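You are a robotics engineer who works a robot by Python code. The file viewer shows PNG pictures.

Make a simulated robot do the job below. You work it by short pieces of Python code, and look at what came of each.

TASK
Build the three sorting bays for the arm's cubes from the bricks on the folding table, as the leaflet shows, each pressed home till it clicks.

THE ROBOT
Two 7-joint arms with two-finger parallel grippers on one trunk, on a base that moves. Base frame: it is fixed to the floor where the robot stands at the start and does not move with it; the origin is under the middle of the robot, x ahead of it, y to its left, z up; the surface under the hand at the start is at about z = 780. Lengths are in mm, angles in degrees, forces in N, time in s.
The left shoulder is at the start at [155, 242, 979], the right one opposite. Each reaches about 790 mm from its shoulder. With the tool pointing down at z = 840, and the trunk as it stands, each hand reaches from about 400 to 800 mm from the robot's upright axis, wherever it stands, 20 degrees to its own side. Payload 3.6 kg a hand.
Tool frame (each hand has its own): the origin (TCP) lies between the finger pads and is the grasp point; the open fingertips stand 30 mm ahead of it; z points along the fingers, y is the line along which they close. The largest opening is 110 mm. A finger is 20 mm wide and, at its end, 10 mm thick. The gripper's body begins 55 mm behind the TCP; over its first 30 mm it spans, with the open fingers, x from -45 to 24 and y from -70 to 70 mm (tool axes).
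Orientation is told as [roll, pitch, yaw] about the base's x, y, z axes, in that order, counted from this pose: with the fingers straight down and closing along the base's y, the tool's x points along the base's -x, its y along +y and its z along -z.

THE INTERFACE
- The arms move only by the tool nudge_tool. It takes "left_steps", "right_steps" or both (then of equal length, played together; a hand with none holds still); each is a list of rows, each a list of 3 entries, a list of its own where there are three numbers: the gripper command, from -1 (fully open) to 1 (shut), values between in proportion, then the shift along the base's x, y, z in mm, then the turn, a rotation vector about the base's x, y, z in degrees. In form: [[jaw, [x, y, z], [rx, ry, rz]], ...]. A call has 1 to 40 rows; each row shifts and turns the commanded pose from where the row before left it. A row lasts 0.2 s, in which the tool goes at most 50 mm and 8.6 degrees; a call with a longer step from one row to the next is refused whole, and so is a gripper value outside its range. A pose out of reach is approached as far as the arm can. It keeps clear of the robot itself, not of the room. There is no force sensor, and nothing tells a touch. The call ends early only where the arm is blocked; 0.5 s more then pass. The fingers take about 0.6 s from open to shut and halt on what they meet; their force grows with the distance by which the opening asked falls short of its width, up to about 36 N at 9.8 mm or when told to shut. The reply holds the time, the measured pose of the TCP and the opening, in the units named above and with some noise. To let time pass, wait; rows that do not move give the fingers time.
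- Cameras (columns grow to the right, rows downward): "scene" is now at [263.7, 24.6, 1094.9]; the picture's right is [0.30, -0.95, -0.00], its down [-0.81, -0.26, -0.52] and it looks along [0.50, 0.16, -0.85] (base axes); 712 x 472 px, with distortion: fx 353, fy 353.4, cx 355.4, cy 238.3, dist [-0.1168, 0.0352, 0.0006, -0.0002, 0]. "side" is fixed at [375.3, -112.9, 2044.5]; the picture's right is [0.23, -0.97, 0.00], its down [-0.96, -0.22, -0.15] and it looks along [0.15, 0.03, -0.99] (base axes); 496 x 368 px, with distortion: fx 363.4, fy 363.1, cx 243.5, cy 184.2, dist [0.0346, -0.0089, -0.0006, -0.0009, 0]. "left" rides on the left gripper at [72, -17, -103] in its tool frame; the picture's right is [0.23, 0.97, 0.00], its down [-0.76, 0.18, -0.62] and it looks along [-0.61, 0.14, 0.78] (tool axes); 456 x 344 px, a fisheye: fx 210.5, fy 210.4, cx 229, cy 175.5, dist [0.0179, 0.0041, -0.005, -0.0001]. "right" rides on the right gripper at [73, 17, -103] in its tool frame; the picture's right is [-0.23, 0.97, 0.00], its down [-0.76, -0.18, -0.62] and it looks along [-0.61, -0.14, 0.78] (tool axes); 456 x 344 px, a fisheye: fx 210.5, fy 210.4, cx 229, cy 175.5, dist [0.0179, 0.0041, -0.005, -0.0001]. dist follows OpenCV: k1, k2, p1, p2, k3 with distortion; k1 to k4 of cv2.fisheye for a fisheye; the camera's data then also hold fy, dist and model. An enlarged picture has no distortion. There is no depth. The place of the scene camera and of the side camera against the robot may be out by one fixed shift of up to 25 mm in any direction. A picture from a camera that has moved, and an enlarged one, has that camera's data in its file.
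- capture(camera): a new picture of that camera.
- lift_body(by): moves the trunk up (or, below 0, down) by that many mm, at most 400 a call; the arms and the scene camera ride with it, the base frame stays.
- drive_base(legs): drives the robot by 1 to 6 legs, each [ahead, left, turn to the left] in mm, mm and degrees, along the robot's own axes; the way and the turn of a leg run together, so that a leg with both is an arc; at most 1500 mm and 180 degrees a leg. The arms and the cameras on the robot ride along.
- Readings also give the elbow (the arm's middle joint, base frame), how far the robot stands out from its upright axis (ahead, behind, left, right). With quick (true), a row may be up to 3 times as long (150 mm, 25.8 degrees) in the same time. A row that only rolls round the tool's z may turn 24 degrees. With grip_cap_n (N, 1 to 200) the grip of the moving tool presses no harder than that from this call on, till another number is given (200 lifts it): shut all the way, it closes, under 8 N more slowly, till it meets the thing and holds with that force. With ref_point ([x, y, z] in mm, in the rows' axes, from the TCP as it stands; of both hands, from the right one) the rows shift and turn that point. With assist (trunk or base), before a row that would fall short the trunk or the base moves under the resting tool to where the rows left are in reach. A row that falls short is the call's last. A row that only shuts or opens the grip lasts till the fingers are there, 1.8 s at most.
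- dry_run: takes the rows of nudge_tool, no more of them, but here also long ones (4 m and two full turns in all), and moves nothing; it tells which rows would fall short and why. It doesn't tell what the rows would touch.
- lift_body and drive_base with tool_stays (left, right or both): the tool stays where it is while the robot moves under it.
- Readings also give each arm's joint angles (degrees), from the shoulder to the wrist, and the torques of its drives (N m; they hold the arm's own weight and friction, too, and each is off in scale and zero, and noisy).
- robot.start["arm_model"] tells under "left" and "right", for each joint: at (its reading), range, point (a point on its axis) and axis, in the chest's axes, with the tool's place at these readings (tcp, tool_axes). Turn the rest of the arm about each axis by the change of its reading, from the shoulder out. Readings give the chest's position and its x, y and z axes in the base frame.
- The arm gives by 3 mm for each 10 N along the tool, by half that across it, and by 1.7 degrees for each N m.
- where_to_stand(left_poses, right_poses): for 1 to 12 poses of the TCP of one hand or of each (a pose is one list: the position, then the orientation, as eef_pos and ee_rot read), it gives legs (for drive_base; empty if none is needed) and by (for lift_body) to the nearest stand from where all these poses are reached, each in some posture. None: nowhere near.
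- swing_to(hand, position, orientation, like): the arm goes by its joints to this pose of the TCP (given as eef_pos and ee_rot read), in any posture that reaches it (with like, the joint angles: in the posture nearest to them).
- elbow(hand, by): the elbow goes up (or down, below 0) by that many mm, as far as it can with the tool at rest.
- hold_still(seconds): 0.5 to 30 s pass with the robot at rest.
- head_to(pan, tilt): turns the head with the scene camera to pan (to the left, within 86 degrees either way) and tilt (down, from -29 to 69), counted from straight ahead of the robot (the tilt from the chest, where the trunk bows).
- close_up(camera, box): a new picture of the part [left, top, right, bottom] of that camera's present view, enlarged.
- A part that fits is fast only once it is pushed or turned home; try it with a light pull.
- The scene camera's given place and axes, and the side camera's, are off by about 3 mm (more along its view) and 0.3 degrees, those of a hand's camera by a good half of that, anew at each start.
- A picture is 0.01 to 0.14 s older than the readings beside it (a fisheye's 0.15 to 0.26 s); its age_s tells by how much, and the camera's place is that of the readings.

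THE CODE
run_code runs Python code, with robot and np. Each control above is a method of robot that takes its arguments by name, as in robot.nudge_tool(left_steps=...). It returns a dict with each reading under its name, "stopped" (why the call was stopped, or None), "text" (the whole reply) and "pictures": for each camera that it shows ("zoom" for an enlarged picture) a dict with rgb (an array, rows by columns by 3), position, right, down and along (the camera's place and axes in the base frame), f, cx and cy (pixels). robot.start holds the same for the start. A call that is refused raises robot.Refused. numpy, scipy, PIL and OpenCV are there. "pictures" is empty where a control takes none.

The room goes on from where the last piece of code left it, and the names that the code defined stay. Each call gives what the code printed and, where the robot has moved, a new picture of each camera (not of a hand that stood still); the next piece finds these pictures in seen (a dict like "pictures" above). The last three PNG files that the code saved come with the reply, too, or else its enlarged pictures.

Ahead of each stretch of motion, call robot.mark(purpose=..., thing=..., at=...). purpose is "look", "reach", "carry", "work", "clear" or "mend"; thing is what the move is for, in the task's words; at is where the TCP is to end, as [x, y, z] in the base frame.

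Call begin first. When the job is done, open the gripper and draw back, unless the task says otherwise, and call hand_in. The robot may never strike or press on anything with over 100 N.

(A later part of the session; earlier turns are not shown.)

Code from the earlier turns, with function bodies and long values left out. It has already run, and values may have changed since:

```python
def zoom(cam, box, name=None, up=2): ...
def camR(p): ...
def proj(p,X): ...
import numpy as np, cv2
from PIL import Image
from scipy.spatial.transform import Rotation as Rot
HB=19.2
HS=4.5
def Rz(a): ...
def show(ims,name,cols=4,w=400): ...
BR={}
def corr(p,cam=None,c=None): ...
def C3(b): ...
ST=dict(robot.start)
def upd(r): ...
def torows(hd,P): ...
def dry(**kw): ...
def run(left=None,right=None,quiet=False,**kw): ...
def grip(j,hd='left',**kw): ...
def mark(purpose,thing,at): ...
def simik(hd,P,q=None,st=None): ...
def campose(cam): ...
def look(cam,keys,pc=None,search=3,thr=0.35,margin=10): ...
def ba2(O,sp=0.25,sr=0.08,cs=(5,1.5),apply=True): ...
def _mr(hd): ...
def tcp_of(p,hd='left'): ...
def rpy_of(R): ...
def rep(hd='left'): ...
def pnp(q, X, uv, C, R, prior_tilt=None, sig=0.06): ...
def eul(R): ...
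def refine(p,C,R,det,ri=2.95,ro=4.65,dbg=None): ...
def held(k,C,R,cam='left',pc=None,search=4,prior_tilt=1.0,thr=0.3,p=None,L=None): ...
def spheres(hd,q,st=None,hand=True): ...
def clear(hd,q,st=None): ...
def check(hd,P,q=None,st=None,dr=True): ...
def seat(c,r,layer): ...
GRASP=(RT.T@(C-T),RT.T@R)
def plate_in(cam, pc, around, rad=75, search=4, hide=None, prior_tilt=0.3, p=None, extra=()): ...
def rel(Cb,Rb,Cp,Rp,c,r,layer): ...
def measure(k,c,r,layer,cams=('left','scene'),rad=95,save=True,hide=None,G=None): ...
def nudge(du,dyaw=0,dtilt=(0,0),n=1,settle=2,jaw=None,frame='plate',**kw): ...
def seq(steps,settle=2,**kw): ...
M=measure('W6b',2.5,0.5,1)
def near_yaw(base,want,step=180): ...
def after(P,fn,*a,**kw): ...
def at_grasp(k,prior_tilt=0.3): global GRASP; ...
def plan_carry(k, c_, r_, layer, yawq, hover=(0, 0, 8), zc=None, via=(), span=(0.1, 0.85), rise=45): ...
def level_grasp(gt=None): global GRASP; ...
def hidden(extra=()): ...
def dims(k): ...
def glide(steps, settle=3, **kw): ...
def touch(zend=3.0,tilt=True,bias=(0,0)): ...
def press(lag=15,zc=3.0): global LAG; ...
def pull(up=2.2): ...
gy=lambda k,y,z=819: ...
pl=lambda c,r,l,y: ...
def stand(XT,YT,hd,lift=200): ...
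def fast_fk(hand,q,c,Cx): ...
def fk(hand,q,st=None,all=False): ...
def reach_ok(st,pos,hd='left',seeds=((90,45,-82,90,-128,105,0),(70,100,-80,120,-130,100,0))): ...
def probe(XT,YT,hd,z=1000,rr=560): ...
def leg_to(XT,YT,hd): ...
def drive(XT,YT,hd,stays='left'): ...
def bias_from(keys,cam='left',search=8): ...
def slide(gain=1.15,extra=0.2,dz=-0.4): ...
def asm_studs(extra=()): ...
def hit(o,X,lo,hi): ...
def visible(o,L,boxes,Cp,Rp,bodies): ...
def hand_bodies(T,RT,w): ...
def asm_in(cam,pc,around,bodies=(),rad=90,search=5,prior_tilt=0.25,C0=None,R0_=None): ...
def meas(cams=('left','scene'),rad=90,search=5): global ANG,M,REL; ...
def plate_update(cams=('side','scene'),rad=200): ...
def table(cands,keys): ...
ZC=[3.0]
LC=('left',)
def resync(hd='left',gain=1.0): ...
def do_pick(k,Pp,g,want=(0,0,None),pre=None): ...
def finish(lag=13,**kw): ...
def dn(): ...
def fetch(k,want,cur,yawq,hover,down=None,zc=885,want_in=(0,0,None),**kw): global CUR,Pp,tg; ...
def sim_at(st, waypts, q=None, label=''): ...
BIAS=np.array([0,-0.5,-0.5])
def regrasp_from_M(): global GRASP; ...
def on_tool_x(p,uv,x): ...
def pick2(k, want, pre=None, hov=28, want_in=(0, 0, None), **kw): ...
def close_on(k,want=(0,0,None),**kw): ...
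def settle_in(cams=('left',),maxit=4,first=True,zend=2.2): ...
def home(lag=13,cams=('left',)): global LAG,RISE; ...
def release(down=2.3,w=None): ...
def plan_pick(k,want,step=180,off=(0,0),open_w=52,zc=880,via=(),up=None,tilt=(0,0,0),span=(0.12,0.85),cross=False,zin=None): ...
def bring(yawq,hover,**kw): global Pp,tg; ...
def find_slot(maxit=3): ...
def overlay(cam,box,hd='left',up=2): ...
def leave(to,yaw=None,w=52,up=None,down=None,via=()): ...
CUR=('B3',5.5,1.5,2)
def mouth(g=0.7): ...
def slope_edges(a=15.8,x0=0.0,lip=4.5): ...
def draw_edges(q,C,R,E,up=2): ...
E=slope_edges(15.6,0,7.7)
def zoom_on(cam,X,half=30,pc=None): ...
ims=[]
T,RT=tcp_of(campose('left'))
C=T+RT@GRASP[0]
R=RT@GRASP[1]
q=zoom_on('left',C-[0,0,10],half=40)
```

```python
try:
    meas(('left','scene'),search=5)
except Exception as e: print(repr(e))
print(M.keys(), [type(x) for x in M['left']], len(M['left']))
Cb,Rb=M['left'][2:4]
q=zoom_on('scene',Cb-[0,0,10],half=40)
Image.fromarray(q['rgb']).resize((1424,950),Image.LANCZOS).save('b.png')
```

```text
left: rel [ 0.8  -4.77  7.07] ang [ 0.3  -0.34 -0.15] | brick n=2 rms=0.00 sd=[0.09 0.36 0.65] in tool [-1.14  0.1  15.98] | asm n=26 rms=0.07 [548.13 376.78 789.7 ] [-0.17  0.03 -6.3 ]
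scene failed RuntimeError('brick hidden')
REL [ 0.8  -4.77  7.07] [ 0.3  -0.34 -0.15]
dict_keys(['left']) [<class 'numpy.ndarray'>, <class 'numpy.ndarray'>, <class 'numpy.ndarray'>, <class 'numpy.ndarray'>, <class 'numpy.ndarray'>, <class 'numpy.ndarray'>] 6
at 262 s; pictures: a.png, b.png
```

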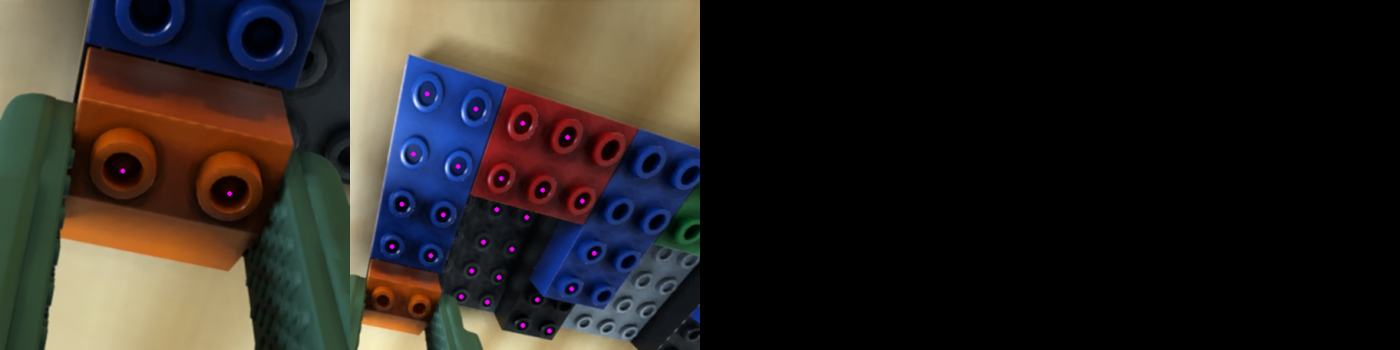

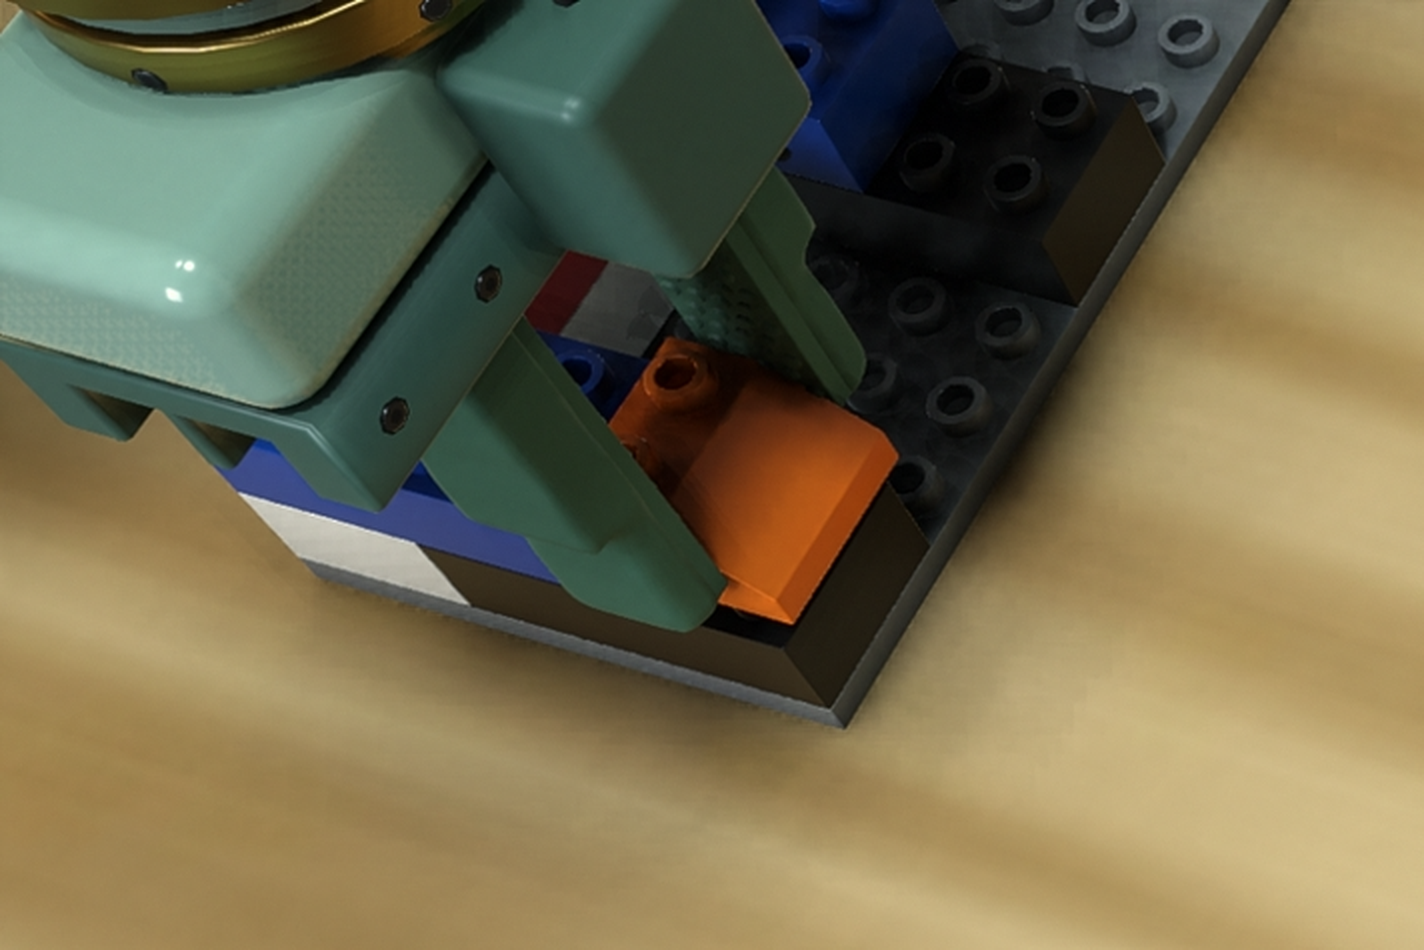

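```python
def seat_of(cur=None,PL=None):
    k,c_,r_,l=cur or CUR; b=PL or BR['PL']; return C3(b)+Rz(b['yaw'])@np.array([(c_-8.5)*16,(2.5-r_)*16,l*19.2])
def xcheck(cam='scene',name='b.png',half=25):
    keep=dict(BR['PL']); plate_update((cam,)); PLs=dict(BR['PL']); BR['PL'].update(keep)
    Rp=Rz(PLs['yaw']); C=seat_of(PL=PLs)+Rp@REL
    R=Rp@Rot.from_rotvec(np.radians(ANG)).as_matrix()@Rz(-90)
    q=zoom_on(cam,C-[0,0,12],half=half)
    im=draw_edges(q,C,R,E,up=2); Image.fromarray(im).save(name); return q,C,R,PLs
q,C,R,PLs=xcheck()
```

```text
scene plate [548.15 377.8  791.59] [548.09 377.74 791.68] [ 0.02 -0.04 -6.12] 53 0.1
at 262 s; pictures: b.png
```

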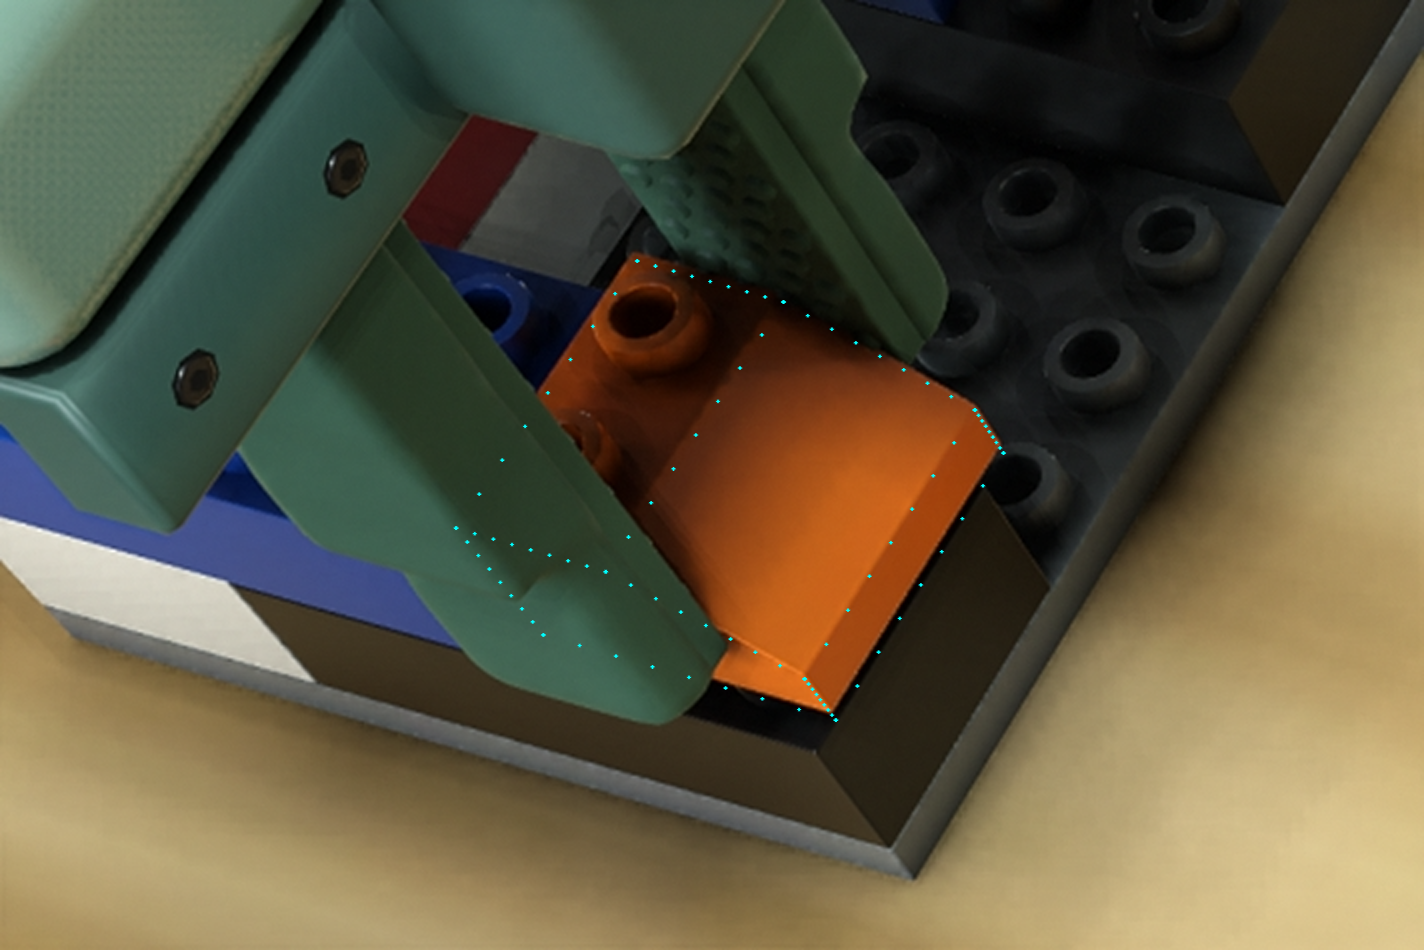

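```python
from scipy.ndimage import map_coordinates, gaussian_filter
from scipy.optimize import least_squares
def orange(c):
    c=np.asarray(c,float); return (c[...,0]>1.55*c[...,1])&(c[...,0]>30)&(c[...,0]>3*c[...,2])&(c[...,1]>0.18*c[...,0])
def edge_obs(q,C,R,E,rng=1.6,n=11):
    im=np.stack([gaussian_filter(q['rgb'][...,i].astype(float),0.8) for i in range(3)],-1); o=R.T@(q['position']-C); obs=[]
    sc=q['f']/np.linalg.norm(q['position']-C); ss=np.arange(-rng*sc,rng*sc+.01,0.25)
    for ie,(a,b,n1,n2) in enumerate(E):
        v1=n1@(o-a)/np.linalg.norm(o-a); v2=n2@(o-a)/np.linalg.norm(o-a)
        if max(v1,v2)<0.12 or min(abs(v1),abs(v2))<0.1: continue
        pa,pb=proj(q,C+R@a),proj(q,C+R@b); t=pb-pa; L=np.linalg.norm(t)
        if L<2.5*sc: continue
        t/=L; nn=np.array([-t[1],t[0]])
        for s in np.linspace(0.12,0.88,max(3,int(n*np.linalg.norm(b-a)/31))):
            X=a+(b-a)*s; p0=proj(q,C+R@X)
            pr=0
            for dt in (-2,-1,0,1,2):
                pts=p0+t*dt+ss[:,None]*nn
                pr=pr+np.stack([map_coordinates(im[...,i],[pts[:,1],pts[:,0]],order=1,mode='nearest') for i in range(3)],-1)/5
            g=np.linalg.norm(np.gradient(pr,axis=0),axis=1); i=int(np.argmax(g))
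            if i<8 or i>len(ss)-9 or g[i]<0.8: continue
            o1,o2=orange(pr[i-8]),orange(pr[i+8])
            if (v1>0 and v2>0):
                if not(o1 and o2): continue
            elif not(o1 or o2): continue
            w=g[i-5:i+6]-g[i-5:i+6].min(); s0=(ss[i-5:i+6]*w).sum()/w.sum()
            obs.append((X,p0+s0*nn,nn,ie,v1>0 and v2>0))
    return obs,sc
def edge_fit(q,C,R,E,dirs,sig,rng=1.6,verbose=True):
    dirs=np.array(dirs,float); x=np.zeros(len(dirs))
    for it in range(2):
        obs,sc=edge_obs(q,C+x@dirs,R,E,rng=rng if it==0 else 1.0)
        X=np.array([o[0] for o in obs]); P=np.array([o[1] for o in obs]); N=np.array([o[2] for o in obs])
        f=lambda x: np.r_[((proj(q,C+x@dirs+X@R.T)-P)*N).sum(1)/sc/0.15, x/np.array(sig)]
        s=least_squares(f,x,loss='cauchy'); x=s.x
    r=f(x)[:len(obs)]*0.15; ie=np.array([o[3] for o in obs])
    if verbose: print('edge fit',x.round(2),len(obs),{int(i):(int((ie==i).sum()),round(float(np.median(r[ie==i])),2)) for i in set(ie)})
    return x
pl=corr(campose('left'),'left'); ray=pl['position']-M['left'][2]; ray/=np.linalg.norm(ray); Rp=Rz(PLs['yaw']); print('ray in plate frame',(Rp.T@ray).round(2))
e1=np.cross(ray,[0,0,1]); e1/=np.linalg.norm(e1); e2=np.cross(ray,e1)
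for a_ in (15.6,15.75,15.9):
    E=slope_edges(a_,0,7.7)
    x=edge_fit(q,C,R,E,[ray,e1,e2],[2,0.15,0.15]); print(a_,(REL+Rp.T@(x@np.array([ray,e1,e2]))).round(2))
# hand camera's own edges
ql=zoom_on('left',M['left'][2]-[0,0,10],half=40)
for a_ in (15.6,15.75,15.9):
    E=slope_edges(a_,0,7.7)
    x=edge_fit(ql,M['left'][2],M['left'][3],E,[ray,e1,e2],[2,0.3,0.3],rng=1.0); print(a_,(REL+Rp.T@(x@np.array([ray,e1,e2]))).round(2))
Image.fromarray(draw_edges(ql,M['left'][2],M['left'][3],E,up=2)).save('a.png')
```

```text
ray in plate frame [-0.13  0.51  0.85]
edge fit [ 1.18 -0.09 -1.08] 55 {0: (6, 0.11), 1: (9, 0.05), 3: (2, 0.19), 4: (2, -0.16), 5: (4, -0.05), 6: (11, -0.51), 7: (11, -0.01), 11: (4, -0.08), 13: (3, 0.03), 14: (3, 0.14)}
15.6 [ 0.78 -5.08  8.65]
edge fit [0.64 0.54 0.  ] 53 {0: (6, -0.01), 1: (8, 0.02), 3: (2, 0.09), 4: (2, -0.05), 5: (4, -0.17), 6: (11, -0.44), 7: (11, 0.06), 11: (4, 0.03), 13: (2, 0.11), 14: (3, -0.01)}
15.75 [ 1.24 -4.31  7.62]
edge fit [0.58 0.58 0.04] 54 {0: (6, -0.11), 1: (9, 0.07), 3: (2, -0.06), 4: (2, 0.06), 5: (4, -0.38), 6: (11, -0.25), 7: (11, 0.25), 11: (4, 0.17), 13: (2, 0.12), 14: (3, -0.29)}
15.9 [ 1.29 -4.3   7.54]
edge fit [-0.89  0.3  -0.17] 32 {0: (11, -0.04), 1: (2, -0.18), 3: (2, -0.01), 5: (2, -0.21), 6: (11, 0.02), 8: (1, 0.12), 10: (3, -0.1)}
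15.6 [ 1.23 -5.28  6.41]
edge fit [-2.72  0.36 -0.11] 32 {0: (11, -0.05), 1: (2, -0.22), 3: (2, -0.01), 5: (2, -0.23), 6: (11, 0.02), 8: (1, 0.22), 10: (3, -0.1)}
15.75 [ 1.52 -6.17  4.82]
edge fit [-4.61  0.43 -0.06] 32 {0: (11, -0.04), 1: (2, -0.27), 3: (2, -0.02), 5: (2, -0.26), 6: (11, 0.01), 8: (1, 0.32), 10: (3, -0.1)}
15.9 [ 1.81 -7.07  3.19]
at 262 s; pictures: a.png
```

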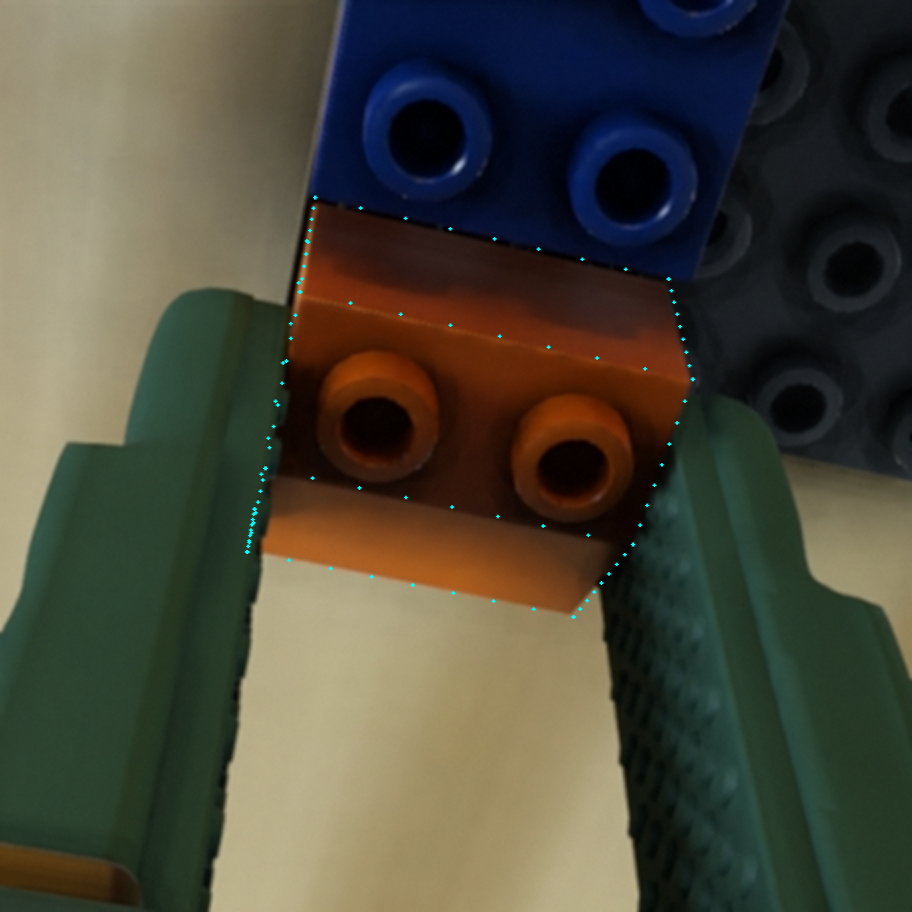

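```python
E=slope_edges(15.6,0,7.7)
REL=np.array([0.9,-4.4,7.5])
touch(zend=2.2); ZC[0]=2.2; meas(LC)
q,C,R,PLs=xcheck()
```

```text
t=263.9 left tcp [416.1 357.3 847.5] [ -0.13  -0.14 -96.23] err [-0.6 -2.4 -1.8] [ 0.39 -0.35 -0.39] w 30.3 q [69, 80, -87, 121, -133, 83, 111] elb [229, 552, 1144]
left failed TypeError("'numpy.ndarray' object is not callable")
Traceback (most recent call last):
  File "code118", line 4, in <module>
    touch(zend=2.2); ZC[0]=2.2; meas(LC)
                                ~~~~^^^^
ZeroDivisionError: Weights sum to zero, can't be normalized
at 264 s; pictures: scene, left, side, 1373_zoom.png
```

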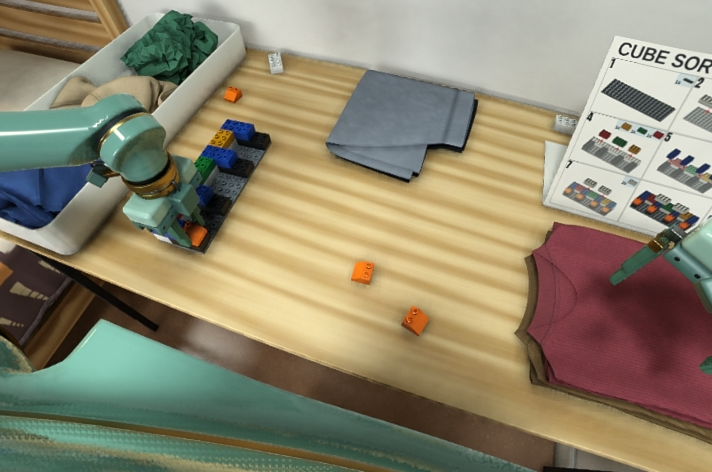

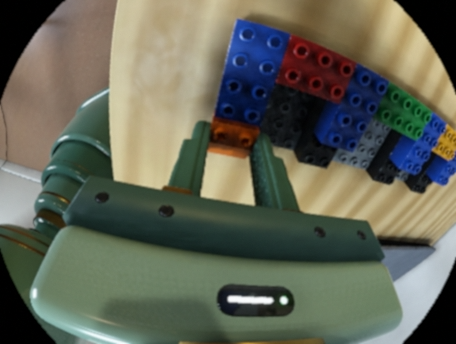

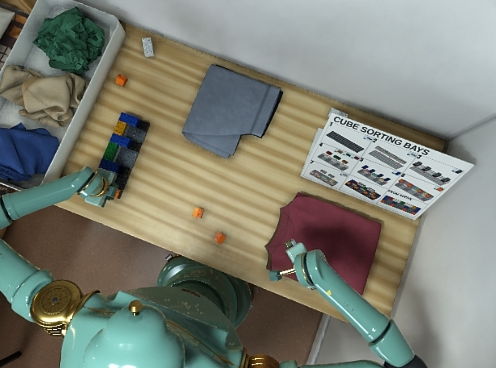

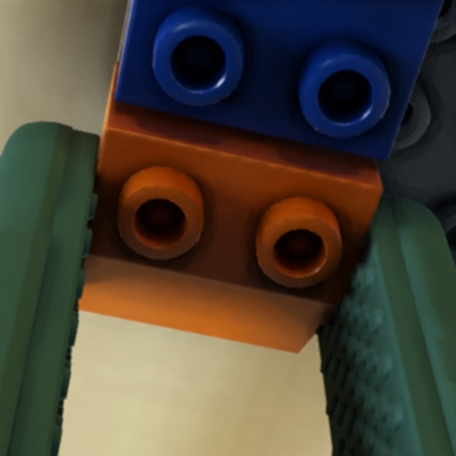

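```python
import types,dis
def allcodes(co):
    yield co
    for c_ in co.co_consts:
        if isinstance(c_,types.CodeType): yield from allcodes(c_)
for nm in ['ray','e1','e2','pl','ql','orange','zoom_on','seat_of','xcheck','edge_fit','edge_obs','E','x','q','names','ims','a_']:
    us=[n for n,f in list(globals().items()) if isinstance(f,types.FunctionType) and f.__globals__ is globals() and any(i.opname=='LOAD_GLOBAL' and i.argval==nm for c_ in allcodes(f.__code__) for i in dis.get_instructions(c_))]
    print(nm,us)
import linecache
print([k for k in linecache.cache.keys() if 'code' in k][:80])
```

```text
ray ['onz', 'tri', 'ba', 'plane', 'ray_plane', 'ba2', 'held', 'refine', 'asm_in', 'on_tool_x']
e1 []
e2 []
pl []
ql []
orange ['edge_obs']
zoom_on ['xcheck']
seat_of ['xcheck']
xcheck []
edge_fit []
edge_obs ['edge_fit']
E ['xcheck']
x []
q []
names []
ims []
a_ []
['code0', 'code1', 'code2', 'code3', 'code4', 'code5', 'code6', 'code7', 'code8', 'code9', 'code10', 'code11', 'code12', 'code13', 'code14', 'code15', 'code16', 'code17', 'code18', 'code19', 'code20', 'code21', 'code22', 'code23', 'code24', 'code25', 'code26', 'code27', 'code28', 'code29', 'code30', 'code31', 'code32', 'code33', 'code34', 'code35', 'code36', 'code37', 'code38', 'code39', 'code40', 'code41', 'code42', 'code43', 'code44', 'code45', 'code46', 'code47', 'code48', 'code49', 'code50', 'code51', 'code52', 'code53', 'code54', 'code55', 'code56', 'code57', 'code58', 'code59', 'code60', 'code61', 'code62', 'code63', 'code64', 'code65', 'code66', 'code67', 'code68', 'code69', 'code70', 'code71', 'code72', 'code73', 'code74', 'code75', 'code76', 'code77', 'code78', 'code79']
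at 264 s; pictures: none, as the robot has not moved
```

```python
import re
def mysrc(name):
    out=None
    for i in range(400):
        e=linecache.cache.get(f'code{i}')
        if not e or len(e)<3: continue
        L=e[2]
        for j,l in enumerate(L):
            if l.startswith(f'def {name}('):
                k=j+1
                while k<len(L) and (L[k].startswith(' ') or not L[k].strip()): k+=1
                out=(i,''.join(s if s.endswith('\n') else s+'\n' for s in L[j:k]))
    return out
for n in ['ray','meas','at_grasp','plan_carry','held','level_grasp','path','check']:
    s=mysrc(n); print(n, s[0] if s else None); print(s[1] if s else '')
```

```text
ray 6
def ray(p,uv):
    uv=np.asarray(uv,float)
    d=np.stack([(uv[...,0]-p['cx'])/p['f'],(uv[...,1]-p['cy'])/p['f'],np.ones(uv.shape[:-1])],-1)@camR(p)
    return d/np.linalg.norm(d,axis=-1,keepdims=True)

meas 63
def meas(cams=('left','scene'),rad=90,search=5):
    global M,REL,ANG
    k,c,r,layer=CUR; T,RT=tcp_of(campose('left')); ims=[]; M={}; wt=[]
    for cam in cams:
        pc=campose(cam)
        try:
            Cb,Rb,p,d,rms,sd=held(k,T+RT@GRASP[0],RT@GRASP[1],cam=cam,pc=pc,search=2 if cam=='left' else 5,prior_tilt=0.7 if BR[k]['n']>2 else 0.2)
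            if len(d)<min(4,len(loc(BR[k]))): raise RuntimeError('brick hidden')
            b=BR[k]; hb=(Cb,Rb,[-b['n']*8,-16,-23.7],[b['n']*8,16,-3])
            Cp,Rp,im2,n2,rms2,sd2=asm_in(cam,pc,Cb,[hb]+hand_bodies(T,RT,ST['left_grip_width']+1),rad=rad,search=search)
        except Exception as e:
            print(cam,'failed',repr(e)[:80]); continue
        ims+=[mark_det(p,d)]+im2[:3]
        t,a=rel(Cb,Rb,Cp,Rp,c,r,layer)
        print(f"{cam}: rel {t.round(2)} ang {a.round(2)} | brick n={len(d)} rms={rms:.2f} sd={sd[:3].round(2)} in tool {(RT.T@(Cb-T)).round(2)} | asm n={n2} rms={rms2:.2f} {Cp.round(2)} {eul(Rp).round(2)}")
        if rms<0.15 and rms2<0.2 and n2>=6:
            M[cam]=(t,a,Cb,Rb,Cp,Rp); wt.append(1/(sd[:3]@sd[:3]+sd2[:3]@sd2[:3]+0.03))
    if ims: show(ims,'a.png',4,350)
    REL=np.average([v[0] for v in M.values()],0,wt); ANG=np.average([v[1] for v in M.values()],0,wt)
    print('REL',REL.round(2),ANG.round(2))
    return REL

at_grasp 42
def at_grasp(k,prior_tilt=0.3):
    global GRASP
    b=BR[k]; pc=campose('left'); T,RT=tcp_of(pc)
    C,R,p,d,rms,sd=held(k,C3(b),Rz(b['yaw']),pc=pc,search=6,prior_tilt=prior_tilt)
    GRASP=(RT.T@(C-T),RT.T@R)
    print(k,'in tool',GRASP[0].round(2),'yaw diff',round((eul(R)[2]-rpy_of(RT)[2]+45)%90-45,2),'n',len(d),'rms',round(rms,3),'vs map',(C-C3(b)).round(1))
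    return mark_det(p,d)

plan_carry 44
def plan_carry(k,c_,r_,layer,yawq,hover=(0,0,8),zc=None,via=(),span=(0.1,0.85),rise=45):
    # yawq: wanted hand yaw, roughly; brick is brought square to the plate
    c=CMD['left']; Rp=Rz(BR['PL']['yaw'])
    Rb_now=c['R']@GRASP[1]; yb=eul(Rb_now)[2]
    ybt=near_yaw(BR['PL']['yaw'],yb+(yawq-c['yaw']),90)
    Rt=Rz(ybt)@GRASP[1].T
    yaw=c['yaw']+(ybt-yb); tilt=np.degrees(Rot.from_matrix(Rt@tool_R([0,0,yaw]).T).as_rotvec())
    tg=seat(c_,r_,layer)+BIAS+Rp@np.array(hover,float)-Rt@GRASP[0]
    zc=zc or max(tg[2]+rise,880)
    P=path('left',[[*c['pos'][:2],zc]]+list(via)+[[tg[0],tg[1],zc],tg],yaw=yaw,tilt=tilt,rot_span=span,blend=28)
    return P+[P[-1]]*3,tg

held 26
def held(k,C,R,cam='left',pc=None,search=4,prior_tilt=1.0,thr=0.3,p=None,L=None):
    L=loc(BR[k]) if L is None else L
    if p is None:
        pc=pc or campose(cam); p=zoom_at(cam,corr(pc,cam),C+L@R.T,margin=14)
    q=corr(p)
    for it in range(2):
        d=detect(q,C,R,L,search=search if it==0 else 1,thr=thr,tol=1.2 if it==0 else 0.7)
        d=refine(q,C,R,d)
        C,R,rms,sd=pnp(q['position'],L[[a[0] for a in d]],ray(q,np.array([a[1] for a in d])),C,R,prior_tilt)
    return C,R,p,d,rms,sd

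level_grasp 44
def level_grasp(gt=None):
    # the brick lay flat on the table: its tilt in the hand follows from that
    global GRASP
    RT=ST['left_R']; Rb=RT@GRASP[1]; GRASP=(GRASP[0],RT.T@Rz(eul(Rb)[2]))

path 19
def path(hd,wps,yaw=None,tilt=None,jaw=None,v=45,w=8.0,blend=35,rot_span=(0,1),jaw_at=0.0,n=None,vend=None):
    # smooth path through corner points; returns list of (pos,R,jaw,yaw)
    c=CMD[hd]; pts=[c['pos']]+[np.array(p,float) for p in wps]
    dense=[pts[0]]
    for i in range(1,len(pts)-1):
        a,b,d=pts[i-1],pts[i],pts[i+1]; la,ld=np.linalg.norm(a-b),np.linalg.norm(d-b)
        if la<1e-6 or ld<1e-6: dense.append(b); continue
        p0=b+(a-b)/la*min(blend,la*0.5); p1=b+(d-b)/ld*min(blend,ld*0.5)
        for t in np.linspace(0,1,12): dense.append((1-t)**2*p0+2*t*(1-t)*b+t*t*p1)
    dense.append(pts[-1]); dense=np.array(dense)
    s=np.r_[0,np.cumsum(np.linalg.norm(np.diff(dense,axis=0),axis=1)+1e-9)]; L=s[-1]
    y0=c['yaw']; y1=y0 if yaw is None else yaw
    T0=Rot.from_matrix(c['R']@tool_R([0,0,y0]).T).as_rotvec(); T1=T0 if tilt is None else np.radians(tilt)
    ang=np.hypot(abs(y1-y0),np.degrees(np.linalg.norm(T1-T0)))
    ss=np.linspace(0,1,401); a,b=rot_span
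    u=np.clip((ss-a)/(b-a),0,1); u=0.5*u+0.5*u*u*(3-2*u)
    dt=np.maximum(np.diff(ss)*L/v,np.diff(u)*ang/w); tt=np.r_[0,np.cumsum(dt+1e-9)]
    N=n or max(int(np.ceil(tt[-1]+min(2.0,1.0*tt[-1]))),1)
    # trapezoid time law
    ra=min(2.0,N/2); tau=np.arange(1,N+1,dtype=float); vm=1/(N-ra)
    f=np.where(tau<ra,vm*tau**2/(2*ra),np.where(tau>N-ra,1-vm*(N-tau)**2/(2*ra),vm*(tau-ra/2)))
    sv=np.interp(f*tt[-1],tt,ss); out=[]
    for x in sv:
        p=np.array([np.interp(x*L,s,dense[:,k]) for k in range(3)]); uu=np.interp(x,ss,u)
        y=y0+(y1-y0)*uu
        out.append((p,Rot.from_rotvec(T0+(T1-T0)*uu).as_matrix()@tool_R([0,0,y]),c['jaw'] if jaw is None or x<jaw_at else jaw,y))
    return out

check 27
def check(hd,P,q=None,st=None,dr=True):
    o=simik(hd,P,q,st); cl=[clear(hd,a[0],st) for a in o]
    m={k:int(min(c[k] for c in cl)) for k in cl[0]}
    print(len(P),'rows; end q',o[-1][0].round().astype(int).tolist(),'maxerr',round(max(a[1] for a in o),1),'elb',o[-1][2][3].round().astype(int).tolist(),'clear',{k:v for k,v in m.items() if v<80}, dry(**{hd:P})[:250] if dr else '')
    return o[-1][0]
at 264 s; pictures: none, as the robot has not moved
```

```python
exec(mysrc('ray')[1])
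meas(LC)
q_,C_,R_,PLs=xcheck()
```

```text
left: rel [-0.29 -1.22  3.63] ang [ 0.25 -0.01 -0.17] | brick n=2 rms=0.00 sd=[0.09 0.36 0.65] in tool [-1.15  0.1  16.  ] | asm n=24 rms=0.07 [547.12 375.03 789.34] [-0.13  0.04 -6.25]
REL [-0.29 -1.22  3.63] [ 0.25 -0.01 -0.17]
scene plate [548.02 377.64 791.64] [547.99 377.62 791.68] [ 0.   -0.01 -6.09] 55 0.08
at 264 s; pictures: a.png, b.png
```

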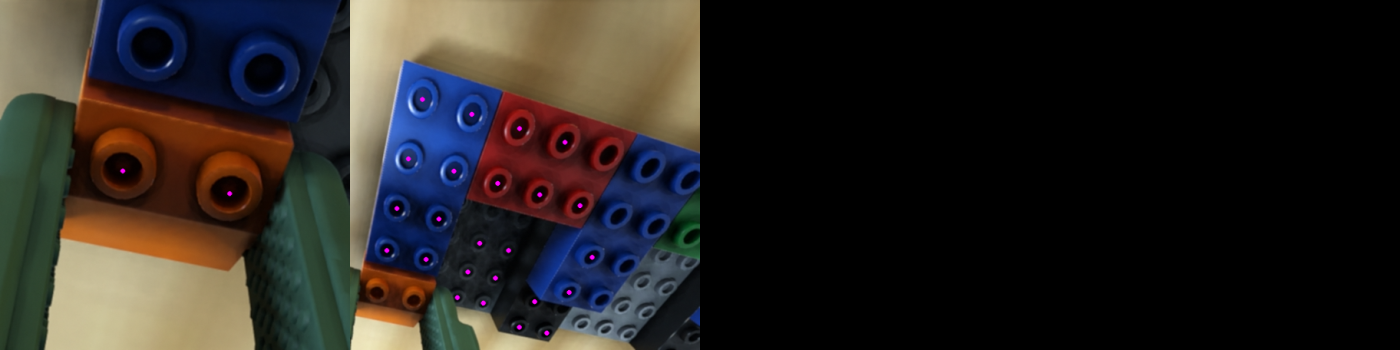

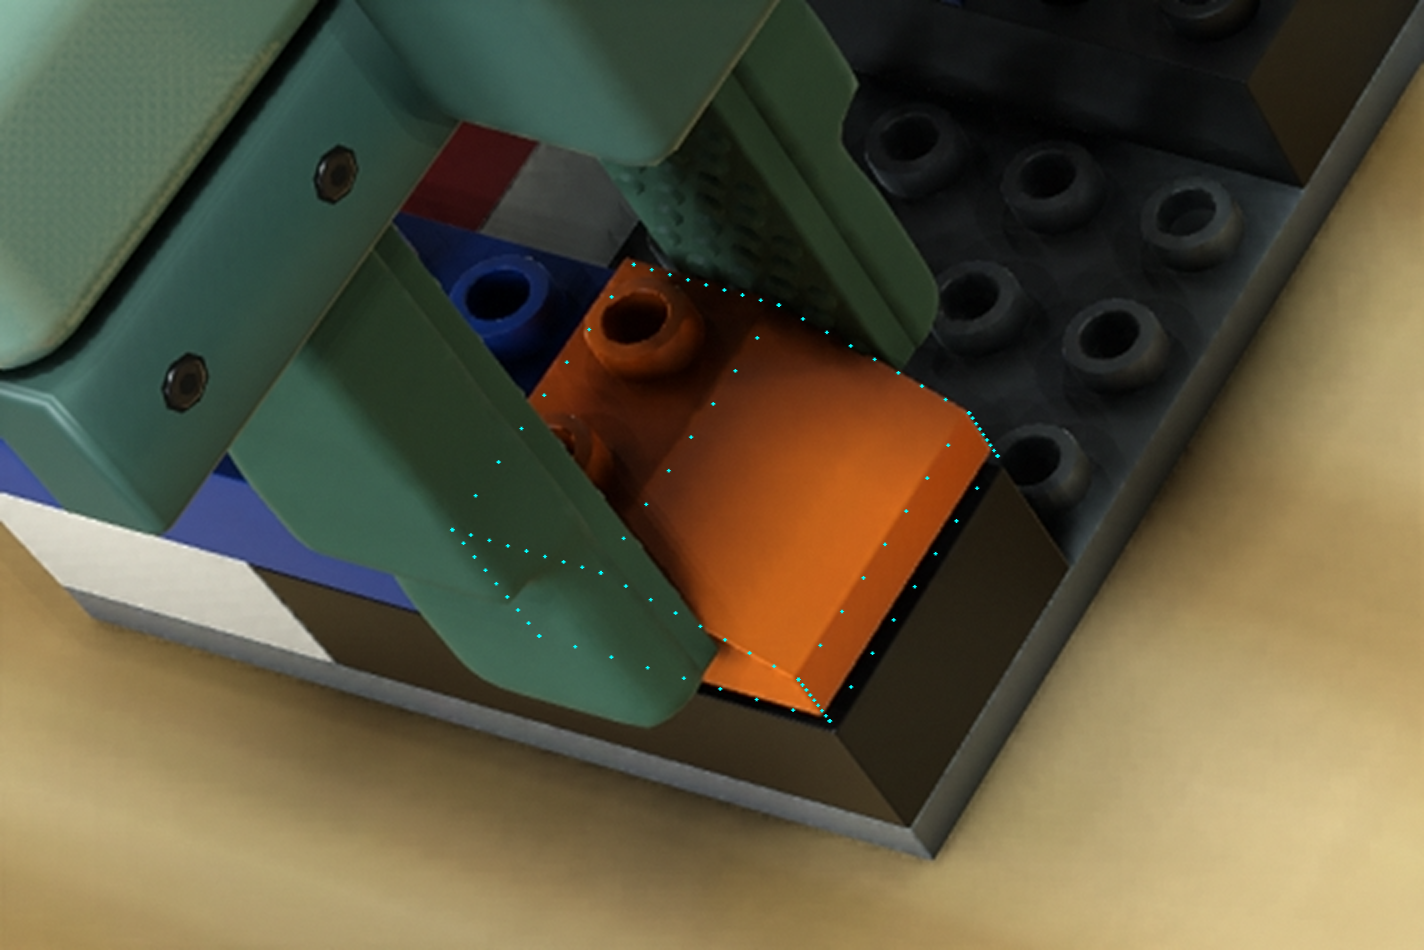

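```python
meas0=meas; DT=0.7
def meas(cams=('left',),rad=90,search=5):
    global REL
    meas0(cams,rad,search)
    if BR[CUR[0]]['n']==2:
        v=corr(campose('left'),'left')['position']-M['left'][2]; v/=np.linalg.norm(v)
        REL=REL+DT*(Rz(BR['PL']['yaw']).T@v); print('  slope REL',REL.round(2))
    return REL
meas(LC)
ok=settle_in(LC,first=False,maxit=2); print(ok)
q_,C_,R_,PLs=xcheck()
```

```text
left: rel [-0.29 -1.2   3.68] ang [ 0.24 -0.01 -0.16] | brick n=2 rms=0.00 sd=[0.09 0.36 0.65] in tool [-1.13  0.1  15.96] | asm n=24 rms=0.08 [547.12 375.04 789.34] [-0.12  0.04 -6.25]
REL [-0.29 -1.2   3.68] [ 0.24 -0.01 -0.16]
  slope REL [-0.38 -0.84  4.27]
t=265.2 left tcp [416.9 358.2 847.5] [ -0.09  -0.18 -95.87] err [-0.5 -2.7 -1.6] [ 0.35 -0.38 -0.2 ] w 30.3 q [69, 80, -87, 121, -133, 83, 111] elb [225, 552, 1144]
left: rel [-0.2  -1.23  3.63] ang [ 0.22 -0.12  0.25] | brick n=2 rms=0.00 sd=[0.09 0.36 0.65] in tool [-1.13  0.1  15.96] | asm n=23 rms=0.07 [547.83 375.84 789.15] [-0.13  0.12 -6.31]
REL [-0.2  -1.23  3.63] [ 0.22 -0.12  0.25]
  slope REL [-0.28 -0.88  4.23]
t=266.5 left tcp [416.9 360.4 847.9] [ -0.12  -0.39 -95.94] err [-1.  -1.8 -1.1] [ 0.14 -0.33 -0.02] w 30.3 q [69, 80, -87, 121, -132, 83, 111] elb [225, 552, 1144]
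left: rel [ 0.3  -0.31  2.54] ang [-0.03  0.07  0.3 ] | brick n=2 rms=0.00 sd=[0.09 0.36 0.65] in tool [-1.15  0.1  15.99] | asm n=23 rms=0.07 [547.39 376.86 790.98] [-0.1  -0.05 -6.42]
REL [ 0.3  -0.31  2.54] [-0.03  0.07  0.3 ]
  slope REL [0.21 0.06 3.14]
True
scene plate [548.33 378.21 791.53] [548.22 378.11 791.68] [ 0.   -0.03 -6.24] 58 0.08
at 267 s; pictures: scene, side, a.png, b.png
```

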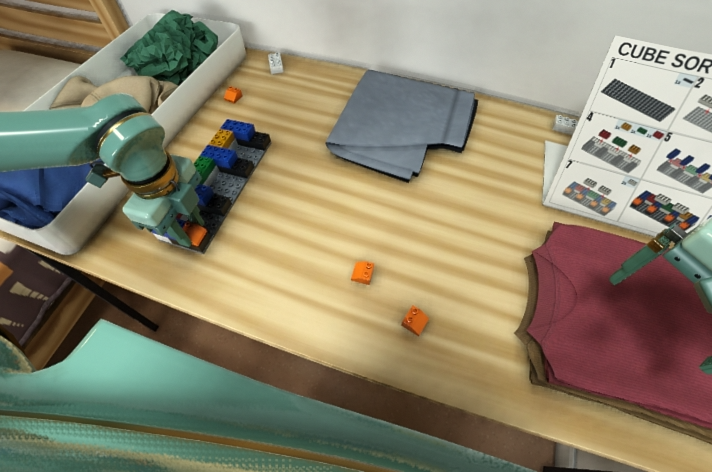

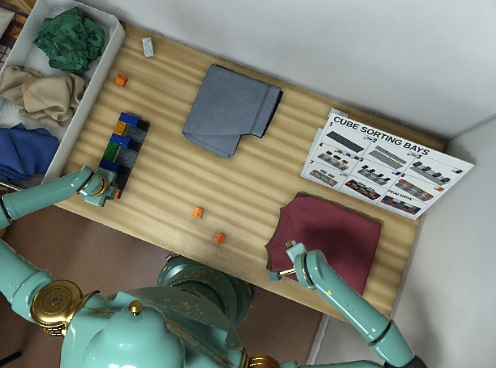

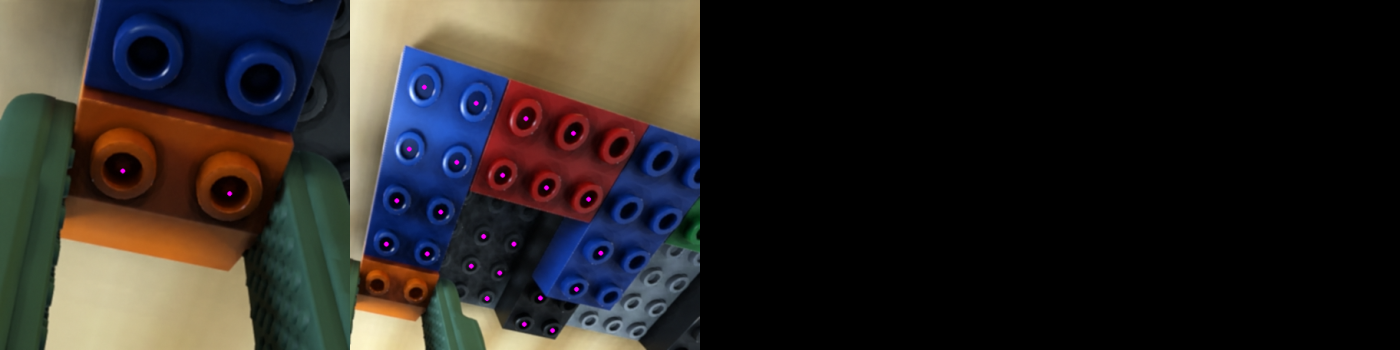

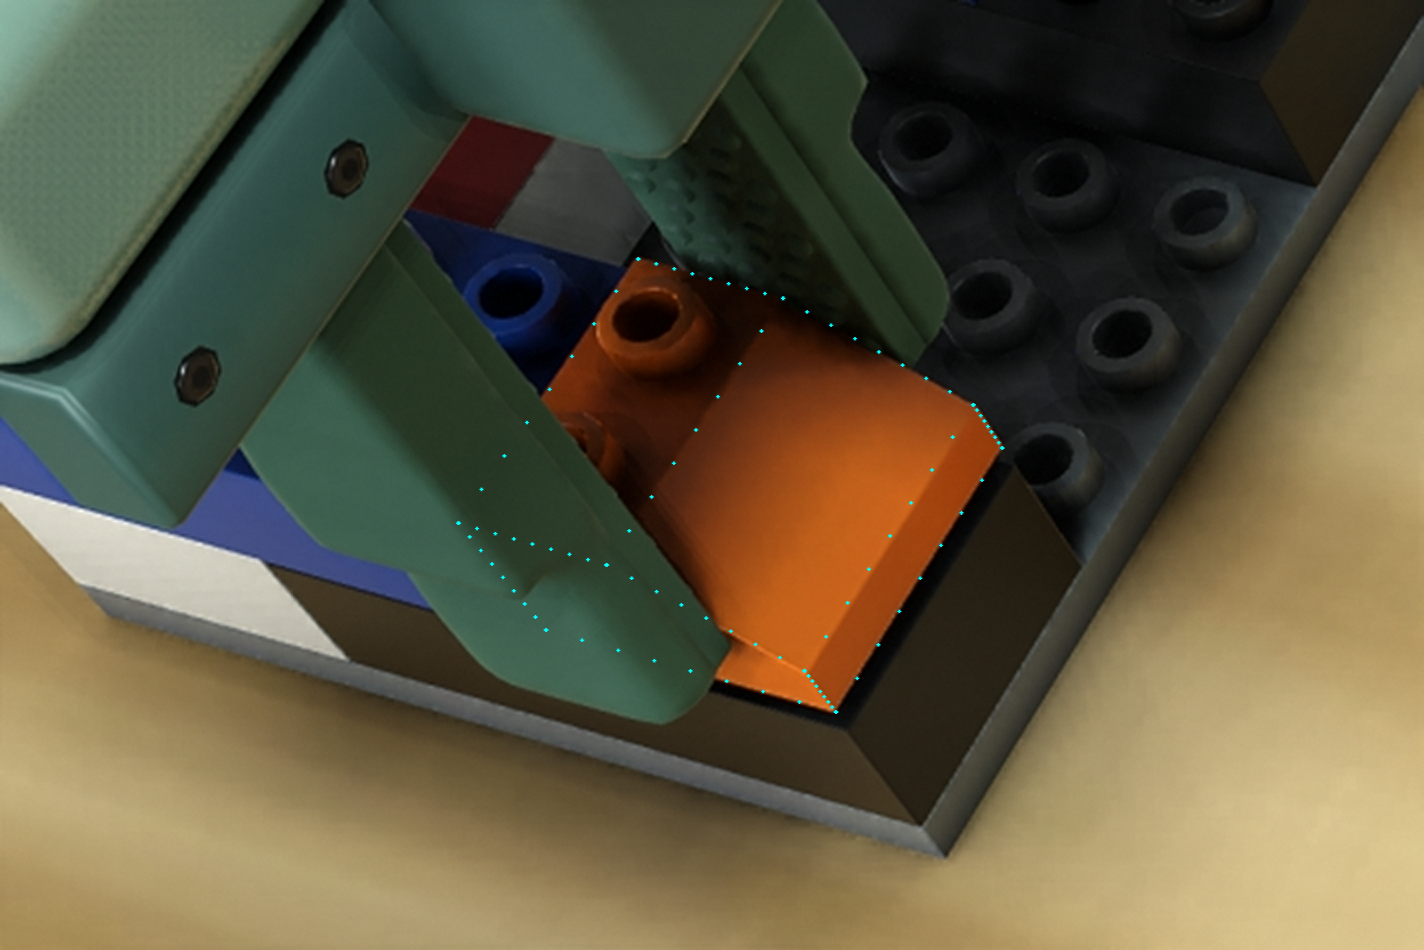

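```python
ok=home(lag=11); print(ok)
q_,C_,R_,PLs=xcheck()
```

```text
t=268.0 left tcp [417.6 359.4 844.1] [  0.01  -0.3  -95.91] err [-0.3 -2.8  8. ] [ 0.22 -0.47  0.01] w 30.3 q [68, 80, -87, 120, -132, 82, 111] elb [226, 549, 1146]
[0.61, 3.17, -0.87, -1.35, -0.47, -0.3, 0.03]
left: rel [ 0.13 -0.35 -0.61] ang [ 0.17 -0.17  0.27] | brick n=2 rms=0.00 sd=[0.09 0.36 0.65] in tool [-1.13  0.07 15.89] | asm n=23 rms=0.07 [548.16 376.11 790.14] [-0.2   0.07 -6.34]
REL [ 0.13 -0.35 -0.61] [ 0.17 -0.17  0.27]
  slope REL [ 0.04  0.01 -0.01]
t=269.3 left tcp [418.6 360.1 847.7] [ -0.35  -0.47 -95.84] err [ 0.7 -2.1 -2. ] [ 0.09 -0.09  0.08] w 30.3 q [68, 80, -87, 120, -132, 83, 110] elb [226, 550, 1144]
left: rel [ 0.13 -0.39 -0.53] ang [ 0.22 -0.21  0.27] | brick n=2 rms=0.00 sd=[0.09 0.36 0.64] in tool [-1.13  0.06 15.87] | asm n=21 rms=0.08 [548.78 376.75 792.7 ] [-0.42  0.46 -6.31]
REL [ 0.13 -0.39 -0.53] [ 0.22 -0.21  0.27]
  slope REL [ 0.05 -0.03  0.06]
brick rose by 3.6
True
scene plate [548.28 378.83 792.91] [549.19 379.65 791.68] [-0.2   0.38 -6.23] 53 0.1
at 269 s; pictures: scene, side, a.png, b.png
```

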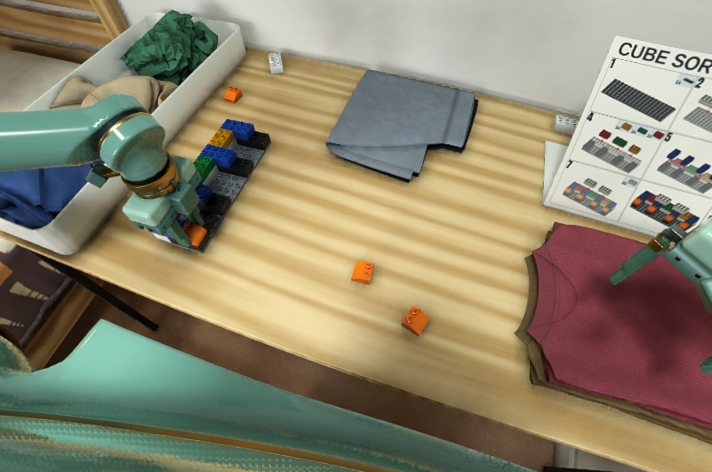

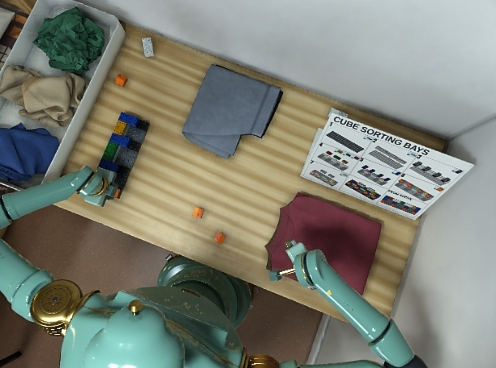

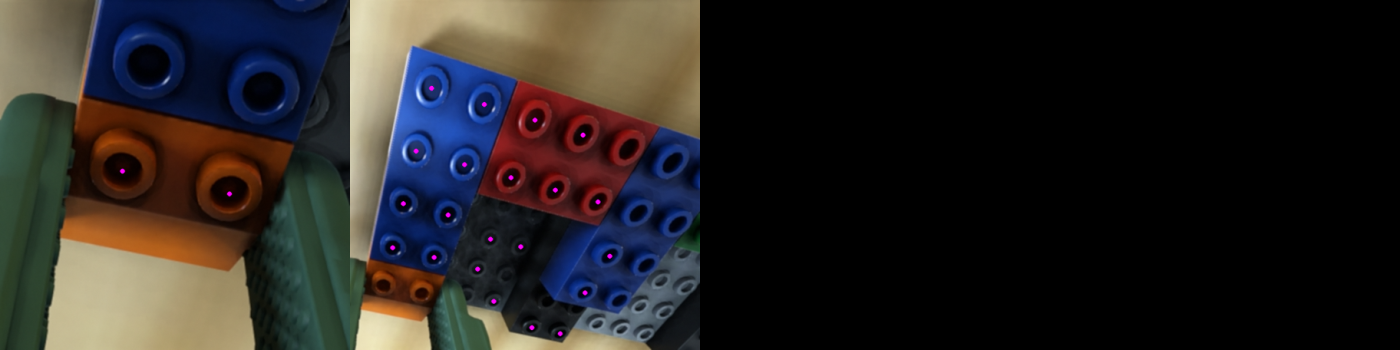

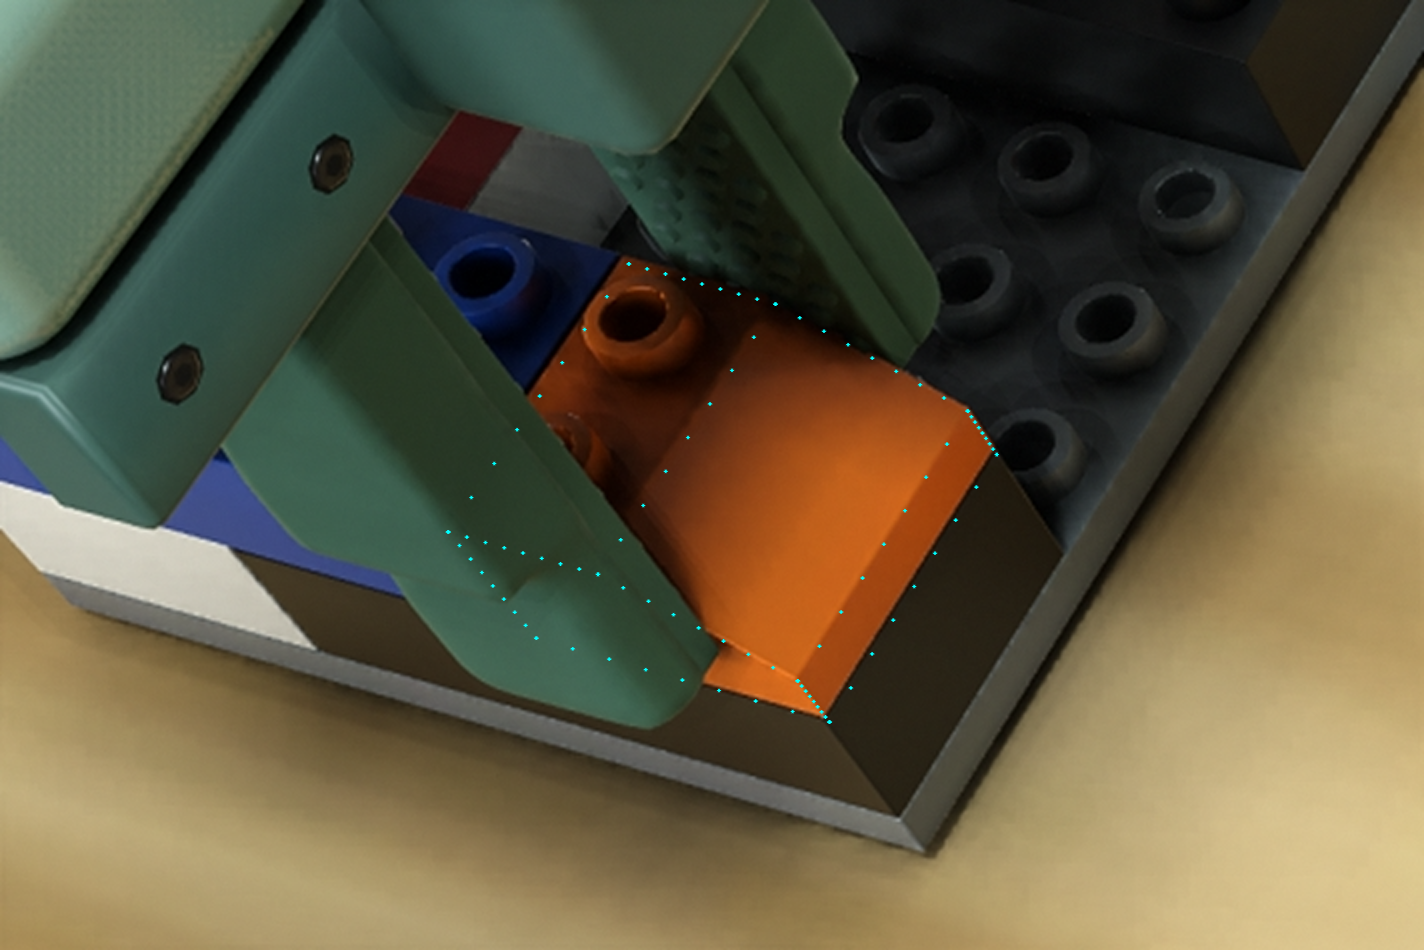

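```python
Pr=release(down=dn())
for k,w in (('O3',246.7),('O2',265.6)):
    Pp,g=after(Pr,plan_pick,k,w,zc=888,open_w=50)
    print(k,end=' '); check('left',Pr+Pp)
Image.fromarray(seen['scene']['rgb']).save('a.png')
```

```text
O3 17 rows; end q [71, 11, -96, 106, -153, 106, 137] maxerr 0.0 elb [393, 257, 1036] clear {} every row is in reach
O2 15 rows; end q [70, 29, -90, 109, -151, 103, 142] maxerr 0.2 elb [383, 352, 1046] clear {} every row is in reach
at 269 s; pictures: scene, side, a.png
```

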